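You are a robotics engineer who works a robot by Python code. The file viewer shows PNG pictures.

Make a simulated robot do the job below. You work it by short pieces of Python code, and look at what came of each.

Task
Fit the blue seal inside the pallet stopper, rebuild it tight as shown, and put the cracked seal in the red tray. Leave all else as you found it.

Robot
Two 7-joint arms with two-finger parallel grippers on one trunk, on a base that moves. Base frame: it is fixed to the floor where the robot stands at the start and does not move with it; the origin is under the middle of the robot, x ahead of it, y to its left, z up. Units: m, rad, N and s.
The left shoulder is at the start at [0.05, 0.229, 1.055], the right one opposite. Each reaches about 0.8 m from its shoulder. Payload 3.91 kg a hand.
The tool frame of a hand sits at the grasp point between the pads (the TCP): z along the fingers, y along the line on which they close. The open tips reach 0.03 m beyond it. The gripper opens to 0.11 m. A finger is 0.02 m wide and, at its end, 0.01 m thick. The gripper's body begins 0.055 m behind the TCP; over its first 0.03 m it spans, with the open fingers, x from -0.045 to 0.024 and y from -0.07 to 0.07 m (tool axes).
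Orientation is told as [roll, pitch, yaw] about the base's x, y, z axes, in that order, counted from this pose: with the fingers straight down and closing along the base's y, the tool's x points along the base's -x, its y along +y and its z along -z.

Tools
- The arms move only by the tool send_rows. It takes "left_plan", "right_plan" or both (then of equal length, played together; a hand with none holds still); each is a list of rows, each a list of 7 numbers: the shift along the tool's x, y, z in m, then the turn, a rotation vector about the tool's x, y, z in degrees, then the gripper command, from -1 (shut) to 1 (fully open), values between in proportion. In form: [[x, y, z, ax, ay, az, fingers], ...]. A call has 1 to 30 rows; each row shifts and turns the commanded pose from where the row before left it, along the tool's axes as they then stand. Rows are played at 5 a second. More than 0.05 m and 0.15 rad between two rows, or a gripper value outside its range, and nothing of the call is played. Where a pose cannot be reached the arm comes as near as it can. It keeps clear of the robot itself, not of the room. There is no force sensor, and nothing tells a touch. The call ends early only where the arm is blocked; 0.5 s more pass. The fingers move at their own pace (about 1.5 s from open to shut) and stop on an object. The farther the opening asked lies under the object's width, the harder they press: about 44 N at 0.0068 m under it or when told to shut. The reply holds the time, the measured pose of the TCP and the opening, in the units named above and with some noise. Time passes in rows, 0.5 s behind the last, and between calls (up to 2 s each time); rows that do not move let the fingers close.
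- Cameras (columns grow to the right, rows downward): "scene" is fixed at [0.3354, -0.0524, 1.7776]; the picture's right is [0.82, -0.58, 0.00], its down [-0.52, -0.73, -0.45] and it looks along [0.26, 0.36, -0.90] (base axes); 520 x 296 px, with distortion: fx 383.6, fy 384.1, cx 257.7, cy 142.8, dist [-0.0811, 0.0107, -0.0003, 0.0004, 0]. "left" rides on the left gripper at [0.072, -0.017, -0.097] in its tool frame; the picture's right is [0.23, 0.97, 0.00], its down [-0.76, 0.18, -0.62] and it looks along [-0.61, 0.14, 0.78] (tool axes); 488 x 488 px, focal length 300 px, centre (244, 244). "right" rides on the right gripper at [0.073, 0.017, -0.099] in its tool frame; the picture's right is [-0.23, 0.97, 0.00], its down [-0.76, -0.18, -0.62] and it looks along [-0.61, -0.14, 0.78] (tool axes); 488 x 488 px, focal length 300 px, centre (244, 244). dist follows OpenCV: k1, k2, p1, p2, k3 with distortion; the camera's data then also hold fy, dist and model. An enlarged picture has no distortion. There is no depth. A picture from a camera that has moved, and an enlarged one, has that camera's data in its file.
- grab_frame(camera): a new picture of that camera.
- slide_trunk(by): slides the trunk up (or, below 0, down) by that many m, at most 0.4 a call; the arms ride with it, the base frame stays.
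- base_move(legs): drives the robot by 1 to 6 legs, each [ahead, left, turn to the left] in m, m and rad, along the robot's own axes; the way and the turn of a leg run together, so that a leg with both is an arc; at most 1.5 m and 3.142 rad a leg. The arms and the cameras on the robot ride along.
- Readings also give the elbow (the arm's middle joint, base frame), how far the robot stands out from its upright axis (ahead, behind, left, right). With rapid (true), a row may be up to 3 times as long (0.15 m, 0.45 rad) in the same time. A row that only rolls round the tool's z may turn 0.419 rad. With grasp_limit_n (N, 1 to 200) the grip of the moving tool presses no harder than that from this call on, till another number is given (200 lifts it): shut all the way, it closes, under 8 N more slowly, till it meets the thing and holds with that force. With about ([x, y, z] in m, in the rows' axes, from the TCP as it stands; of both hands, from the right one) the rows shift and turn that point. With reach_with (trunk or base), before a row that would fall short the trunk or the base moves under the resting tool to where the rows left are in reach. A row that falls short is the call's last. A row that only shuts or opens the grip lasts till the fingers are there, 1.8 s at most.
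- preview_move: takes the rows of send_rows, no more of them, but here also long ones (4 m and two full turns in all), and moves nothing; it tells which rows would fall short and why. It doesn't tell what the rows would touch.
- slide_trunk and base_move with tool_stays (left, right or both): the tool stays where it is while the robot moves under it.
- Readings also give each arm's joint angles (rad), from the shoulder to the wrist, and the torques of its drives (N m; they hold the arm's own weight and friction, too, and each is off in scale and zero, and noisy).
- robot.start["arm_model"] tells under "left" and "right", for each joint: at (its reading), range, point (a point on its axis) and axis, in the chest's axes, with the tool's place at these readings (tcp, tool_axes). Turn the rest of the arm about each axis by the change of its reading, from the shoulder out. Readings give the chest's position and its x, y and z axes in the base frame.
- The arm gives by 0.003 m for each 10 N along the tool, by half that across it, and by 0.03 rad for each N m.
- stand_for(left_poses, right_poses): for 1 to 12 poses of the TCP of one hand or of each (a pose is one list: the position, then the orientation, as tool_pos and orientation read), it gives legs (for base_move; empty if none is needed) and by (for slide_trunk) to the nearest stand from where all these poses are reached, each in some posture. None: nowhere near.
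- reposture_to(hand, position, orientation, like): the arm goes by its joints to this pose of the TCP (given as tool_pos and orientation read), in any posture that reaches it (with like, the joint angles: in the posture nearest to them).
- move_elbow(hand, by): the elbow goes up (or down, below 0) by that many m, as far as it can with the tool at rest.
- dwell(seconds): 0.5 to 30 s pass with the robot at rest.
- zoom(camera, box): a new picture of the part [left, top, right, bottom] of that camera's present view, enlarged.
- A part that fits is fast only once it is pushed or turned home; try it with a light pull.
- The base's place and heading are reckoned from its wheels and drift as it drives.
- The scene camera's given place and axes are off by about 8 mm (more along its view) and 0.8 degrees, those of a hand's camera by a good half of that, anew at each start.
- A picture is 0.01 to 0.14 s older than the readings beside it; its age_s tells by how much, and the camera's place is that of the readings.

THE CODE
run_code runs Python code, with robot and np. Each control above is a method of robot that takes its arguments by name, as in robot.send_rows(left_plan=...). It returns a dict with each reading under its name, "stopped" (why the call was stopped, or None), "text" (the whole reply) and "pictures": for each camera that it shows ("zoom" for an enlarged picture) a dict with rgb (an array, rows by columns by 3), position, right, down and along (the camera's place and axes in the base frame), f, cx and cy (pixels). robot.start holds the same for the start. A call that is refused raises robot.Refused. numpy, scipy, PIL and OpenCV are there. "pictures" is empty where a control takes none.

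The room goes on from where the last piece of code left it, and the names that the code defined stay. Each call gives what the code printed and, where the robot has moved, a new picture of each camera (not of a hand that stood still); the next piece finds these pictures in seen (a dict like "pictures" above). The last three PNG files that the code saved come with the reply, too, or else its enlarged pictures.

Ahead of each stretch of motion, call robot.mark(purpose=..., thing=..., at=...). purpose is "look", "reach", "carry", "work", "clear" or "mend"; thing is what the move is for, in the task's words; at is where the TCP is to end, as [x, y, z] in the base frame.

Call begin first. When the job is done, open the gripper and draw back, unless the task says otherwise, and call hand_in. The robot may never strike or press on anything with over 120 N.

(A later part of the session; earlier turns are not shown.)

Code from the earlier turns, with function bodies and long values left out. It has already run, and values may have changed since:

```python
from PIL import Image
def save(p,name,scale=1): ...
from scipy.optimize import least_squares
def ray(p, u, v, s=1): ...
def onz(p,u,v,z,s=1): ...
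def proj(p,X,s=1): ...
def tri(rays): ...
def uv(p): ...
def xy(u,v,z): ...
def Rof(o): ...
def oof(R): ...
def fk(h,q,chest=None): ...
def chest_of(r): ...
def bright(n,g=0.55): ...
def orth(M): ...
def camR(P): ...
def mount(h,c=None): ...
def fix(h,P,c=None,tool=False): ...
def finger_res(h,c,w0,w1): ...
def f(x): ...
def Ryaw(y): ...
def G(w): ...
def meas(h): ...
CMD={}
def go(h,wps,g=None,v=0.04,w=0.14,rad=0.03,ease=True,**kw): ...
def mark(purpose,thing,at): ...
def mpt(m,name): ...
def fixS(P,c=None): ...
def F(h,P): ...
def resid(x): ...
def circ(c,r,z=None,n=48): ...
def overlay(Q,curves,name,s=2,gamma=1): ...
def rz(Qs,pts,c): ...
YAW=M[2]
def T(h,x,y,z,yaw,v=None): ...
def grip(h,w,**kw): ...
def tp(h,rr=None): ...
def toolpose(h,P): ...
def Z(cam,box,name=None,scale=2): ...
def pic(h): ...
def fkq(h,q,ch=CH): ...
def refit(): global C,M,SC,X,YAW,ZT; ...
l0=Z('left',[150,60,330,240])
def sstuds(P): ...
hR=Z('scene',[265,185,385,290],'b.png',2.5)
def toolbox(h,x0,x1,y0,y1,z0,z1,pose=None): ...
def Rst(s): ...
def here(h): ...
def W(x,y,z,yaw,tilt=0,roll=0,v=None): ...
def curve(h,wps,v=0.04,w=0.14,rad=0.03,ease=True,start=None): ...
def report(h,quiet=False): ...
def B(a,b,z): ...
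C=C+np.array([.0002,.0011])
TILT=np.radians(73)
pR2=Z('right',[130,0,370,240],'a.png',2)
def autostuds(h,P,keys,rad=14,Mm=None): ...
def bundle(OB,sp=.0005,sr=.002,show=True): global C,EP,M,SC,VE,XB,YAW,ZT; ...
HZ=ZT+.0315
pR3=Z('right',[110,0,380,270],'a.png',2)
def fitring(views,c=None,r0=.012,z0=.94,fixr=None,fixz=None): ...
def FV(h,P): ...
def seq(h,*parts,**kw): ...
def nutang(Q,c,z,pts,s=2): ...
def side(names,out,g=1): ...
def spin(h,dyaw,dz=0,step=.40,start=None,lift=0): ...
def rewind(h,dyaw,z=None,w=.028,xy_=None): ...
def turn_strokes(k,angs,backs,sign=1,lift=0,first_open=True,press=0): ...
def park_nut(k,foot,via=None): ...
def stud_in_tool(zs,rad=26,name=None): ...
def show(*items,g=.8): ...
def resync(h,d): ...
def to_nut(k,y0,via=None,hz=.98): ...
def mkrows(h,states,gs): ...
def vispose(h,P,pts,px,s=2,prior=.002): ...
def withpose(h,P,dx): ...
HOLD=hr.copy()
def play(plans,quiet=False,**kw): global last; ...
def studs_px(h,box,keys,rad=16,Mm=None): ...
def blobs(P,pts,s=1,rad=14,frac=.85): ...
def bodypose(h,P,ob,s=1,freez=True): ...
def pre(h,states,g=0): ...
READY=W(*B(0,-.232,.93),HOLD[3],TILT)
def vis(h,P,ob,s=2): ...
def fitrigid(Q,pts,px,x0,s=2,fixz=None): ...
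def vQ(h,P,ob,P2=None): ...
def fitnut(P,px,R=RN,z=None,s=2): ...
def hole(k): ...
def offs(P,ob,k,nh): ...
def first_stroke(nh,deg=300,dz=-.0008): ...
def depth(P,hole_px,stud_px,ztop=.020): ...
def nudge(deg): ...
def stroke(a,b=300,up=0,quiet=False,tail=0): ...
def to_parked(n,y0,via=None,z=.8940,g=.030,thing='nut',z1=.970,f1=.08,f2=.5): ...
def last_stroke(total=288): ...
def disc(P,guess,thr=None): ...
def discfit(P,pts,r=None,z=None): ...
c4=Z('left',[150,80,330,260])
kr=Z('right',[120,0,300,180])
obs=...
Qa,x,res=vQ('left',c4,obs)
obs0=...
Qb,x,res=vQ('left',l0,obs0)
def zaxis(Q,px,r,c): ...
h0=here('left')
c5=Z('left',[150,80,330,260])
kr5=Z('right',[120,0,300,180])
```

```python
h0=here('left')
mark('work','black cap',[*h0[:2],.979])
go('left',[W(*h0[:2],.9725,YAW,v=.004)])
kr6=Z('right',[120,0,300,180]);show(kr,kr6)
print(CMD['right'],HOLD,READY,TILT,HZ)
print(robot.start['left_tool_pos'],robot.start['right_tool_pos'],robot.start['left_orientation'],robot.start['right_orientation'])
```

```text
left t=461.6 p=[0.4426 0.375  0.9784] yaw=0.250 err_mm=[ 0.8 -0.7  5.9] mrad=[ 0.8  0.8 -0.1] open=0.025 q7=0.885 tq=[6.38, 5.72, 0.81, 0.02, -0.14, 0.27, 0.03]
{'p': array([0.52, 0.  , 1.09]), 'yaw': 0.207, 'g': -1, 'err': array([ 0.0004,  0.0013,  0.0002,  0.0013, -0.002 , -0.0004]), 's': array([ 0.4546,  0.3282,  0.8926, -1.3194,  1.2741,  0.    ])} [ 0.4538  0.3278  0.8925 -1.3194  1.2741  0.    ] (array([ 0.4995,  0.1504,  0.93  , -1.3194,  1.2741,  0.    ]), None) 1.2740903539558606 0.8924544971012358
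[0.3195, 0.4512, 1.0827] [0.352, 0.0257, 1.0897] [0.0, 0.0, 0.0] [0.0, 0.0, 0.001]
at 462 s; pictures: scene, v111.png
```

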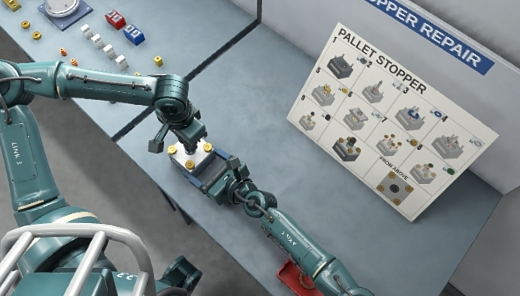

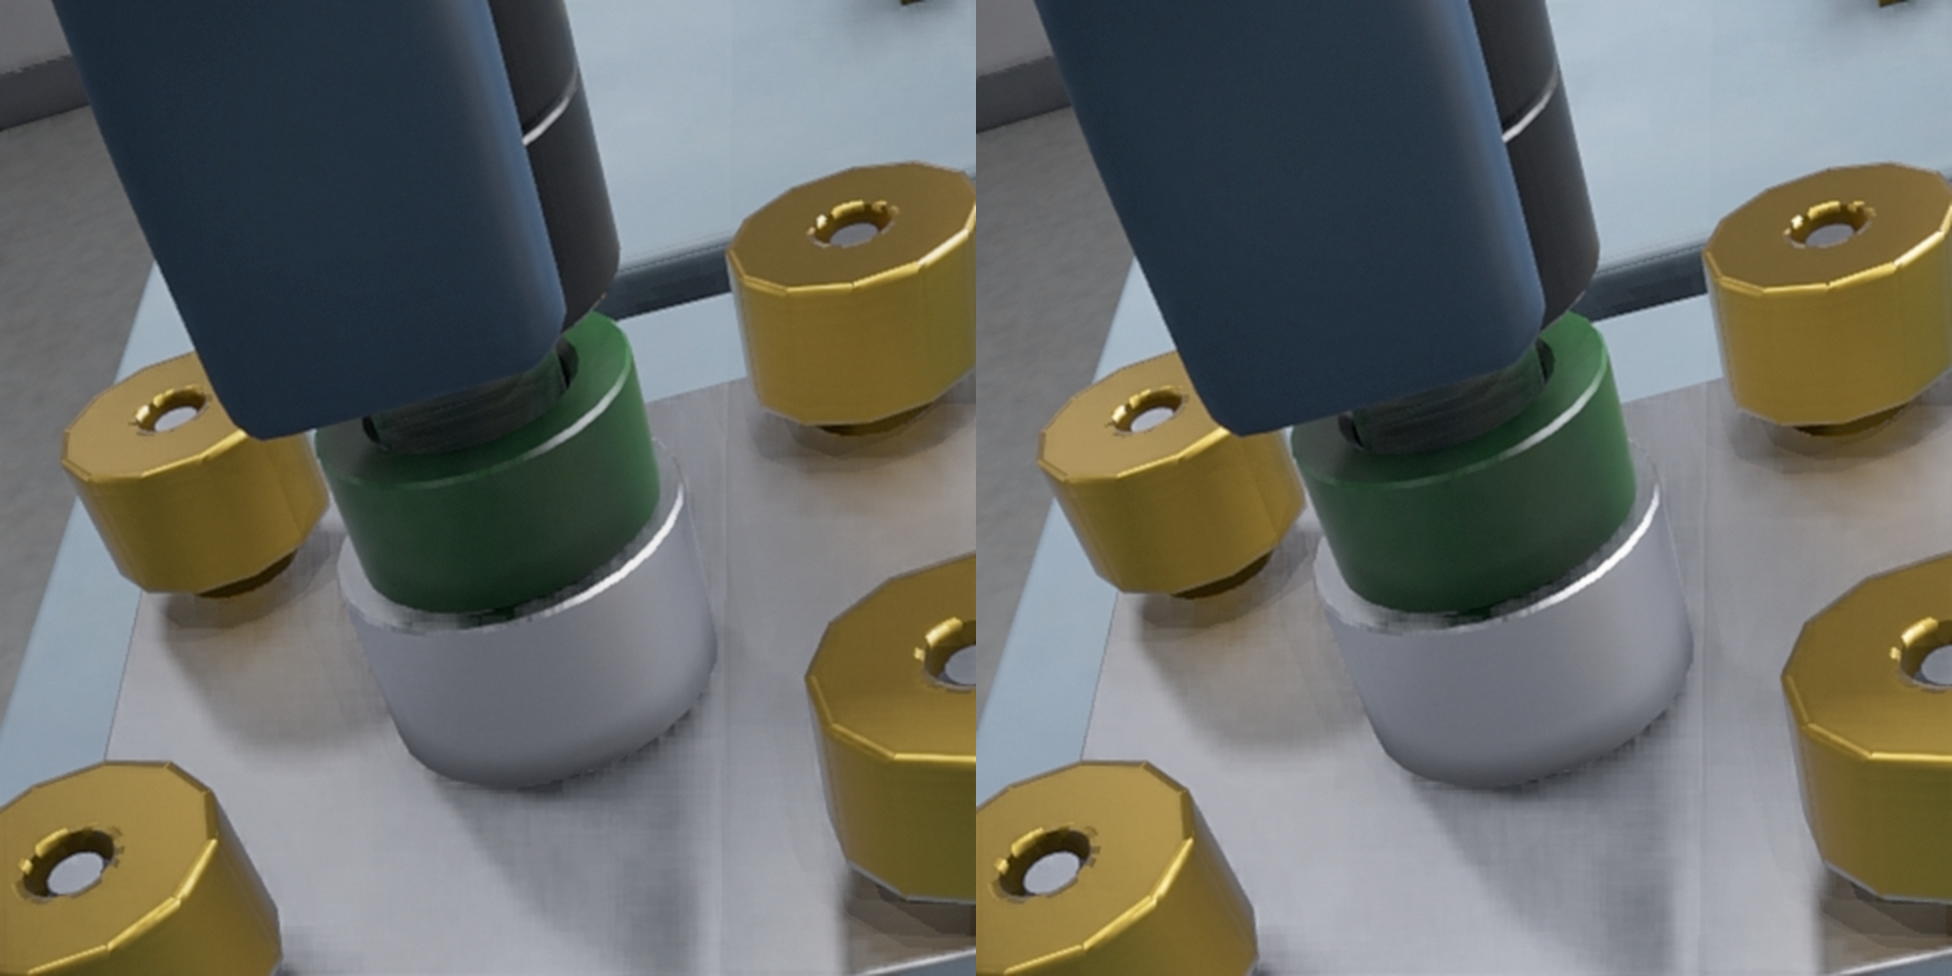

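```python
h0=here('left');s1=h0.copy();s1[2]=.978
end=np.array([.385,.455,1.08])
st=curve('left',[W(*h0[:2],1.02,YAW,v=.025),W(*end,YAW,v=.04)],rad=.015,start=s1)
print(robot.preview_move(left_plan=mkrows('left',[s1]+st,0))['text'])
mark('clear','black cap',end)
seq('left',([s1],-1),([s1],G(.05)),(st,G(.07)))
f1=Z('right',[100,0,340,240]);show(f1,pR2)
```

```text
every row is in reach
left t=464.0 p=[0.3857 0.4548 1.0802] yaw=0.250 err_mm=[ 0.7 -0.2  0.2] mrad=[0.7 0.2 0. ] open=0.0699 q7=0.688 tq=[8.94, 11.69, 3.35, -2.06, 0.14, -0.12, 0.05]
at 464 s; pictures: scene, left, v112.png
```

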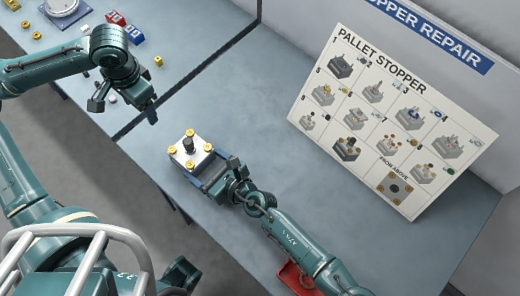

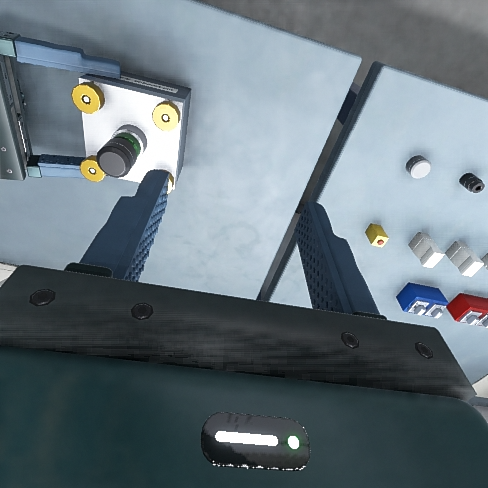

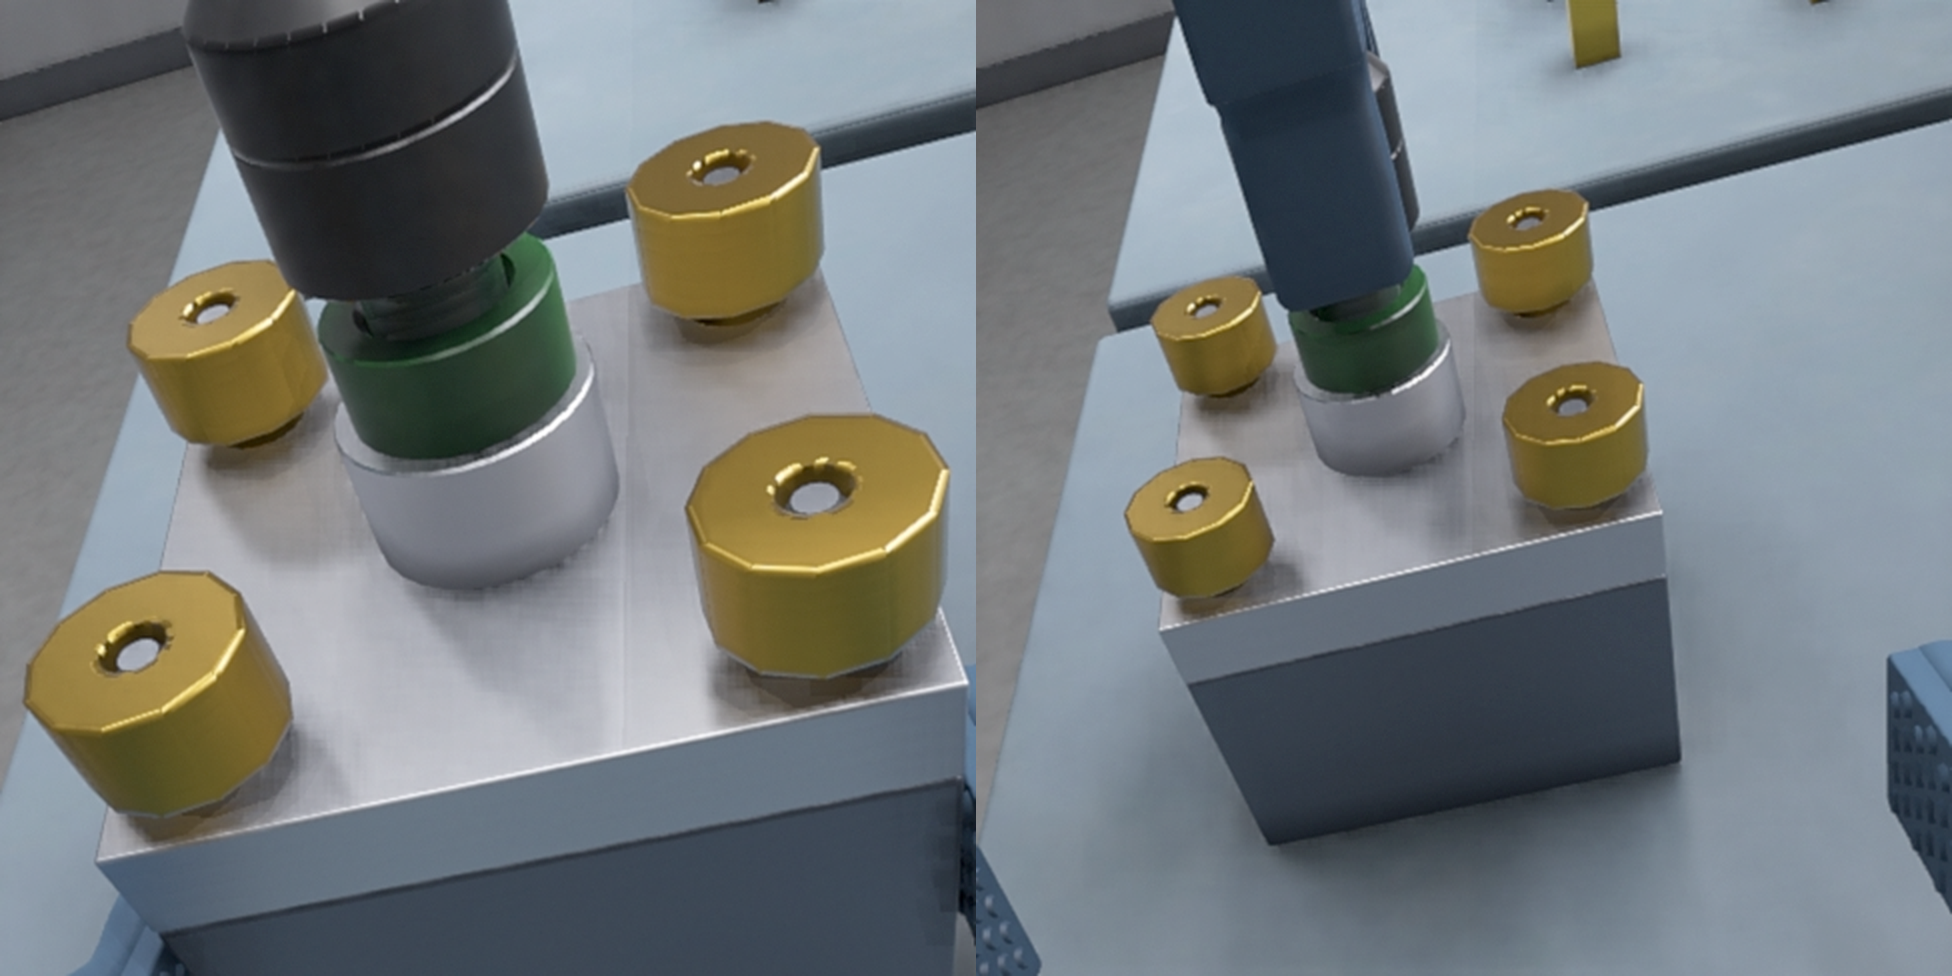

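```python
end=B(0,-.20,.97)
st=curve('right',[W(*B(0,-.09,HZ+.012),HOLD[3],TILT,v=.02),W(*end,HOLD[3],TILT,v=.035)],rad=.015)
print(robot.preview_move(right_plan=mkrows('right',st,G(.102)))['text'])
mark('clear','pallet stopper',end)
seq('right',([here('right')],G(.104)),(st,G(.104)))
f2=Z('right',[120,0,340,220]);f3=Z('left',[50,50,210,210]);show(f2,f3)
f4=Z('scene',[130,100,360,296]);show(f4)
show(Z('scene',[0,0,520,296]),{'rgb':robot.start['pictures']['scene']['rgb']})
```

```text
every row is in reach
right t=466.6 p=[0.4906 0.1816 0.9715] yaw=-1.319 err_mm=[-1.   0.2  1.5] mrad=[-1.  -0.7  1.3] open=0.1037 q7=-1.115 tq=[12.19, -0.7, 6.43, 0.24, 0.14, -0.41, -0.04]
at 467 s; pictures: scene, right, v113.png, v114.png
```

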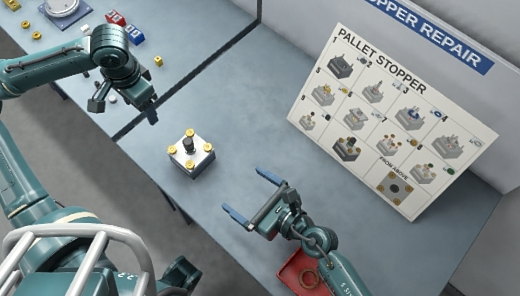

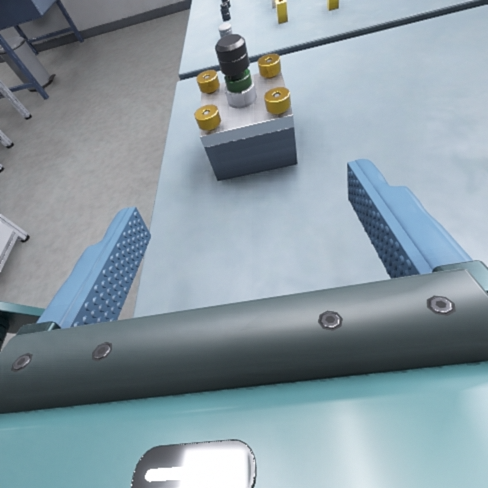

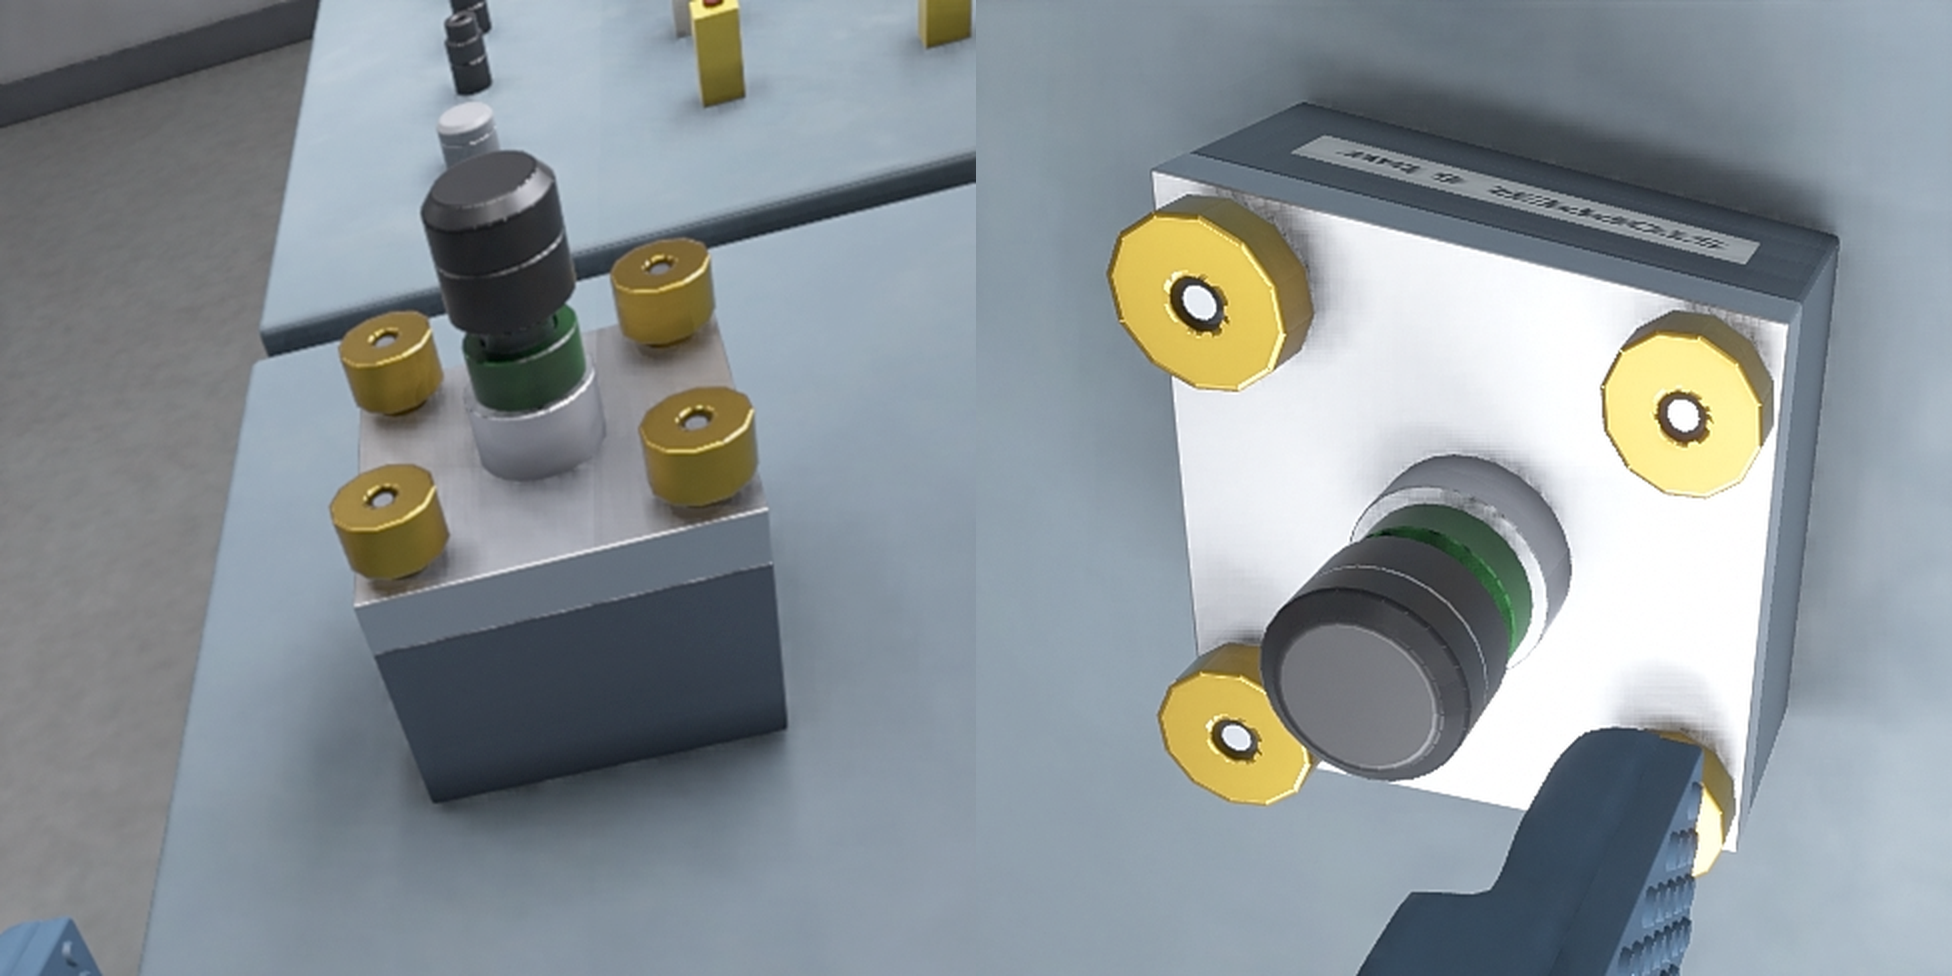

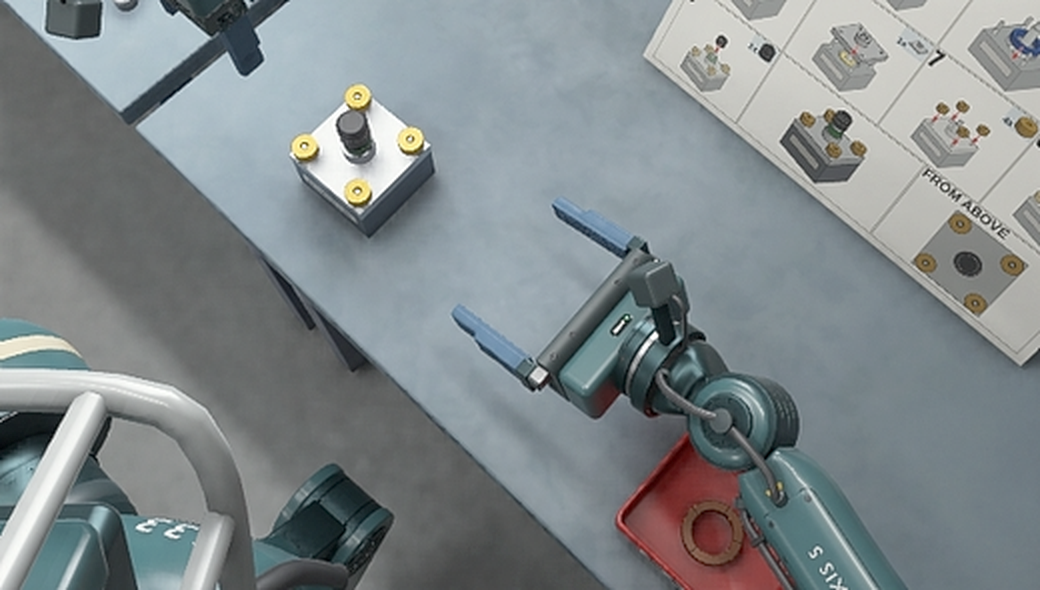

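```python
a=robot.start['pictures']['scene']['rgb'];b=robot.grab_frame(camera='scene')['pictures']['scene']['rgb']
im=Image.fromarray(np.vstack([a,b]));im=im.resize((im.width*2,im.height*2),Image.LANCZOS);im.save('final_cmp.png')
t=Z('scene',[255,226,360,296]);show(t)
```

```text
at 467 s; pictures: final_cmp.png, v116.png
```

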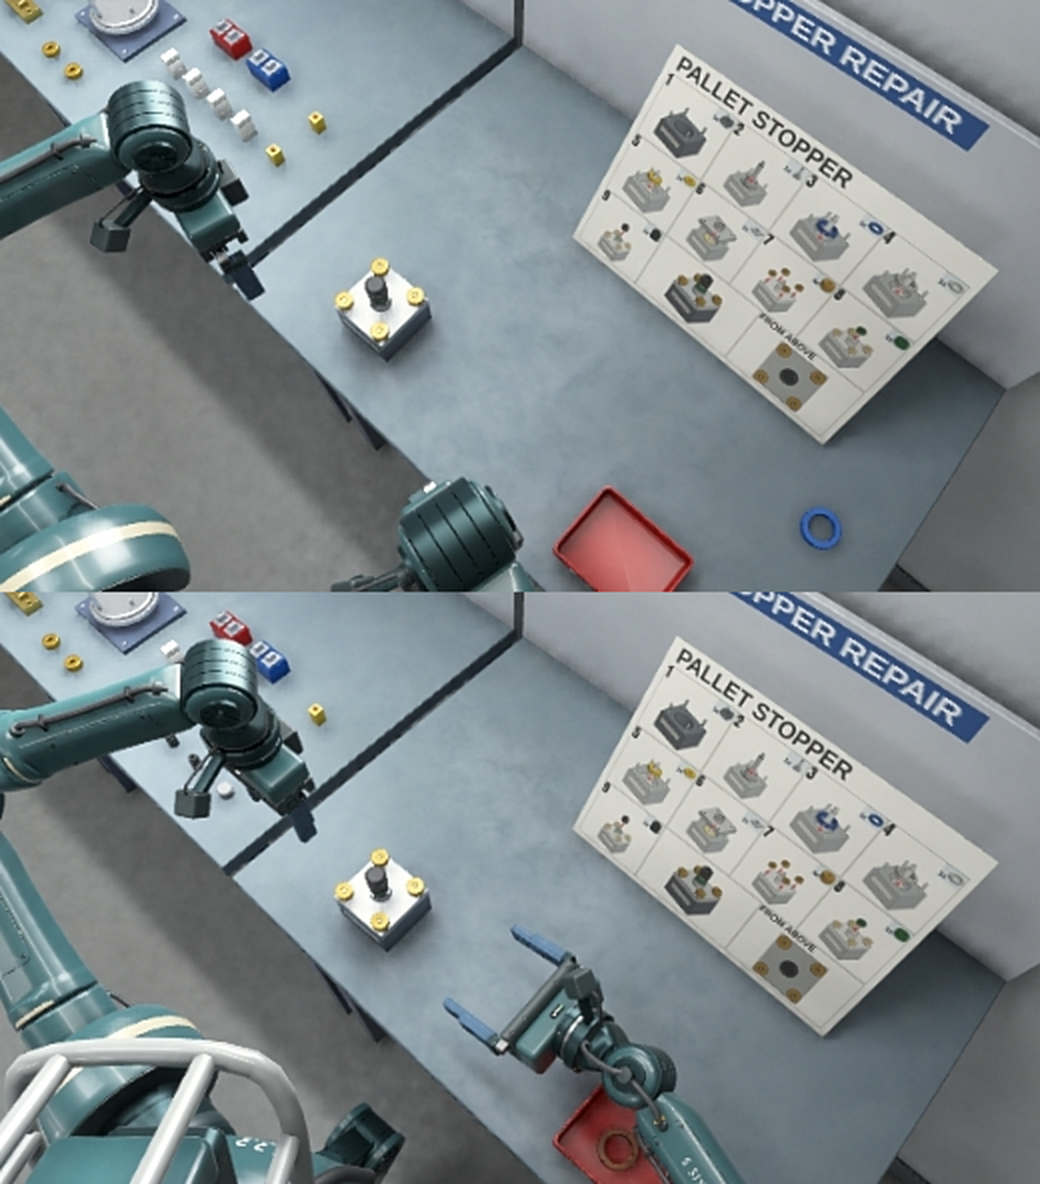

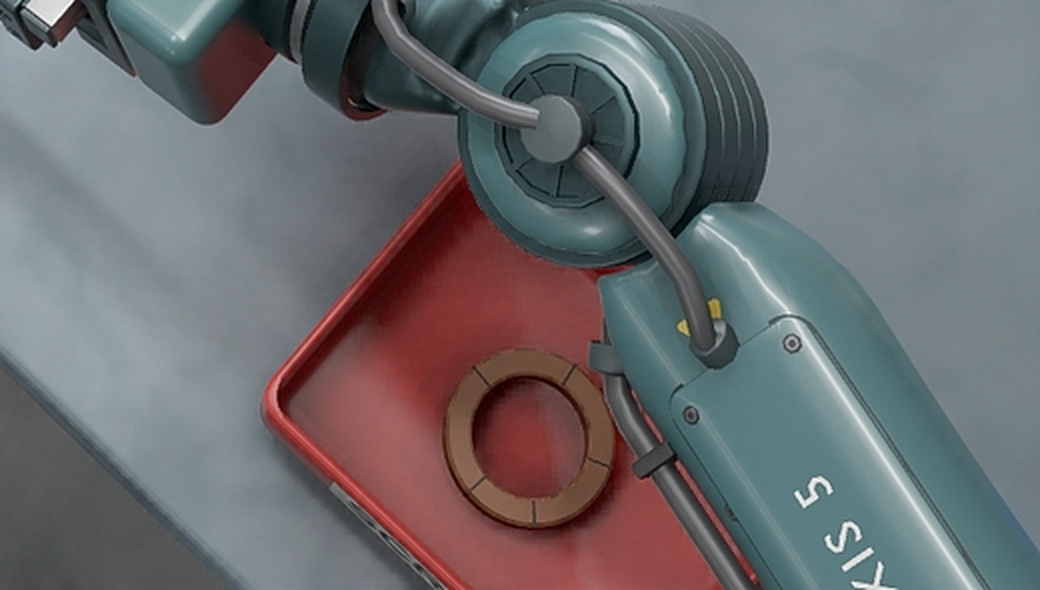

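Request:
hand_in()

```text
Handed in.
```

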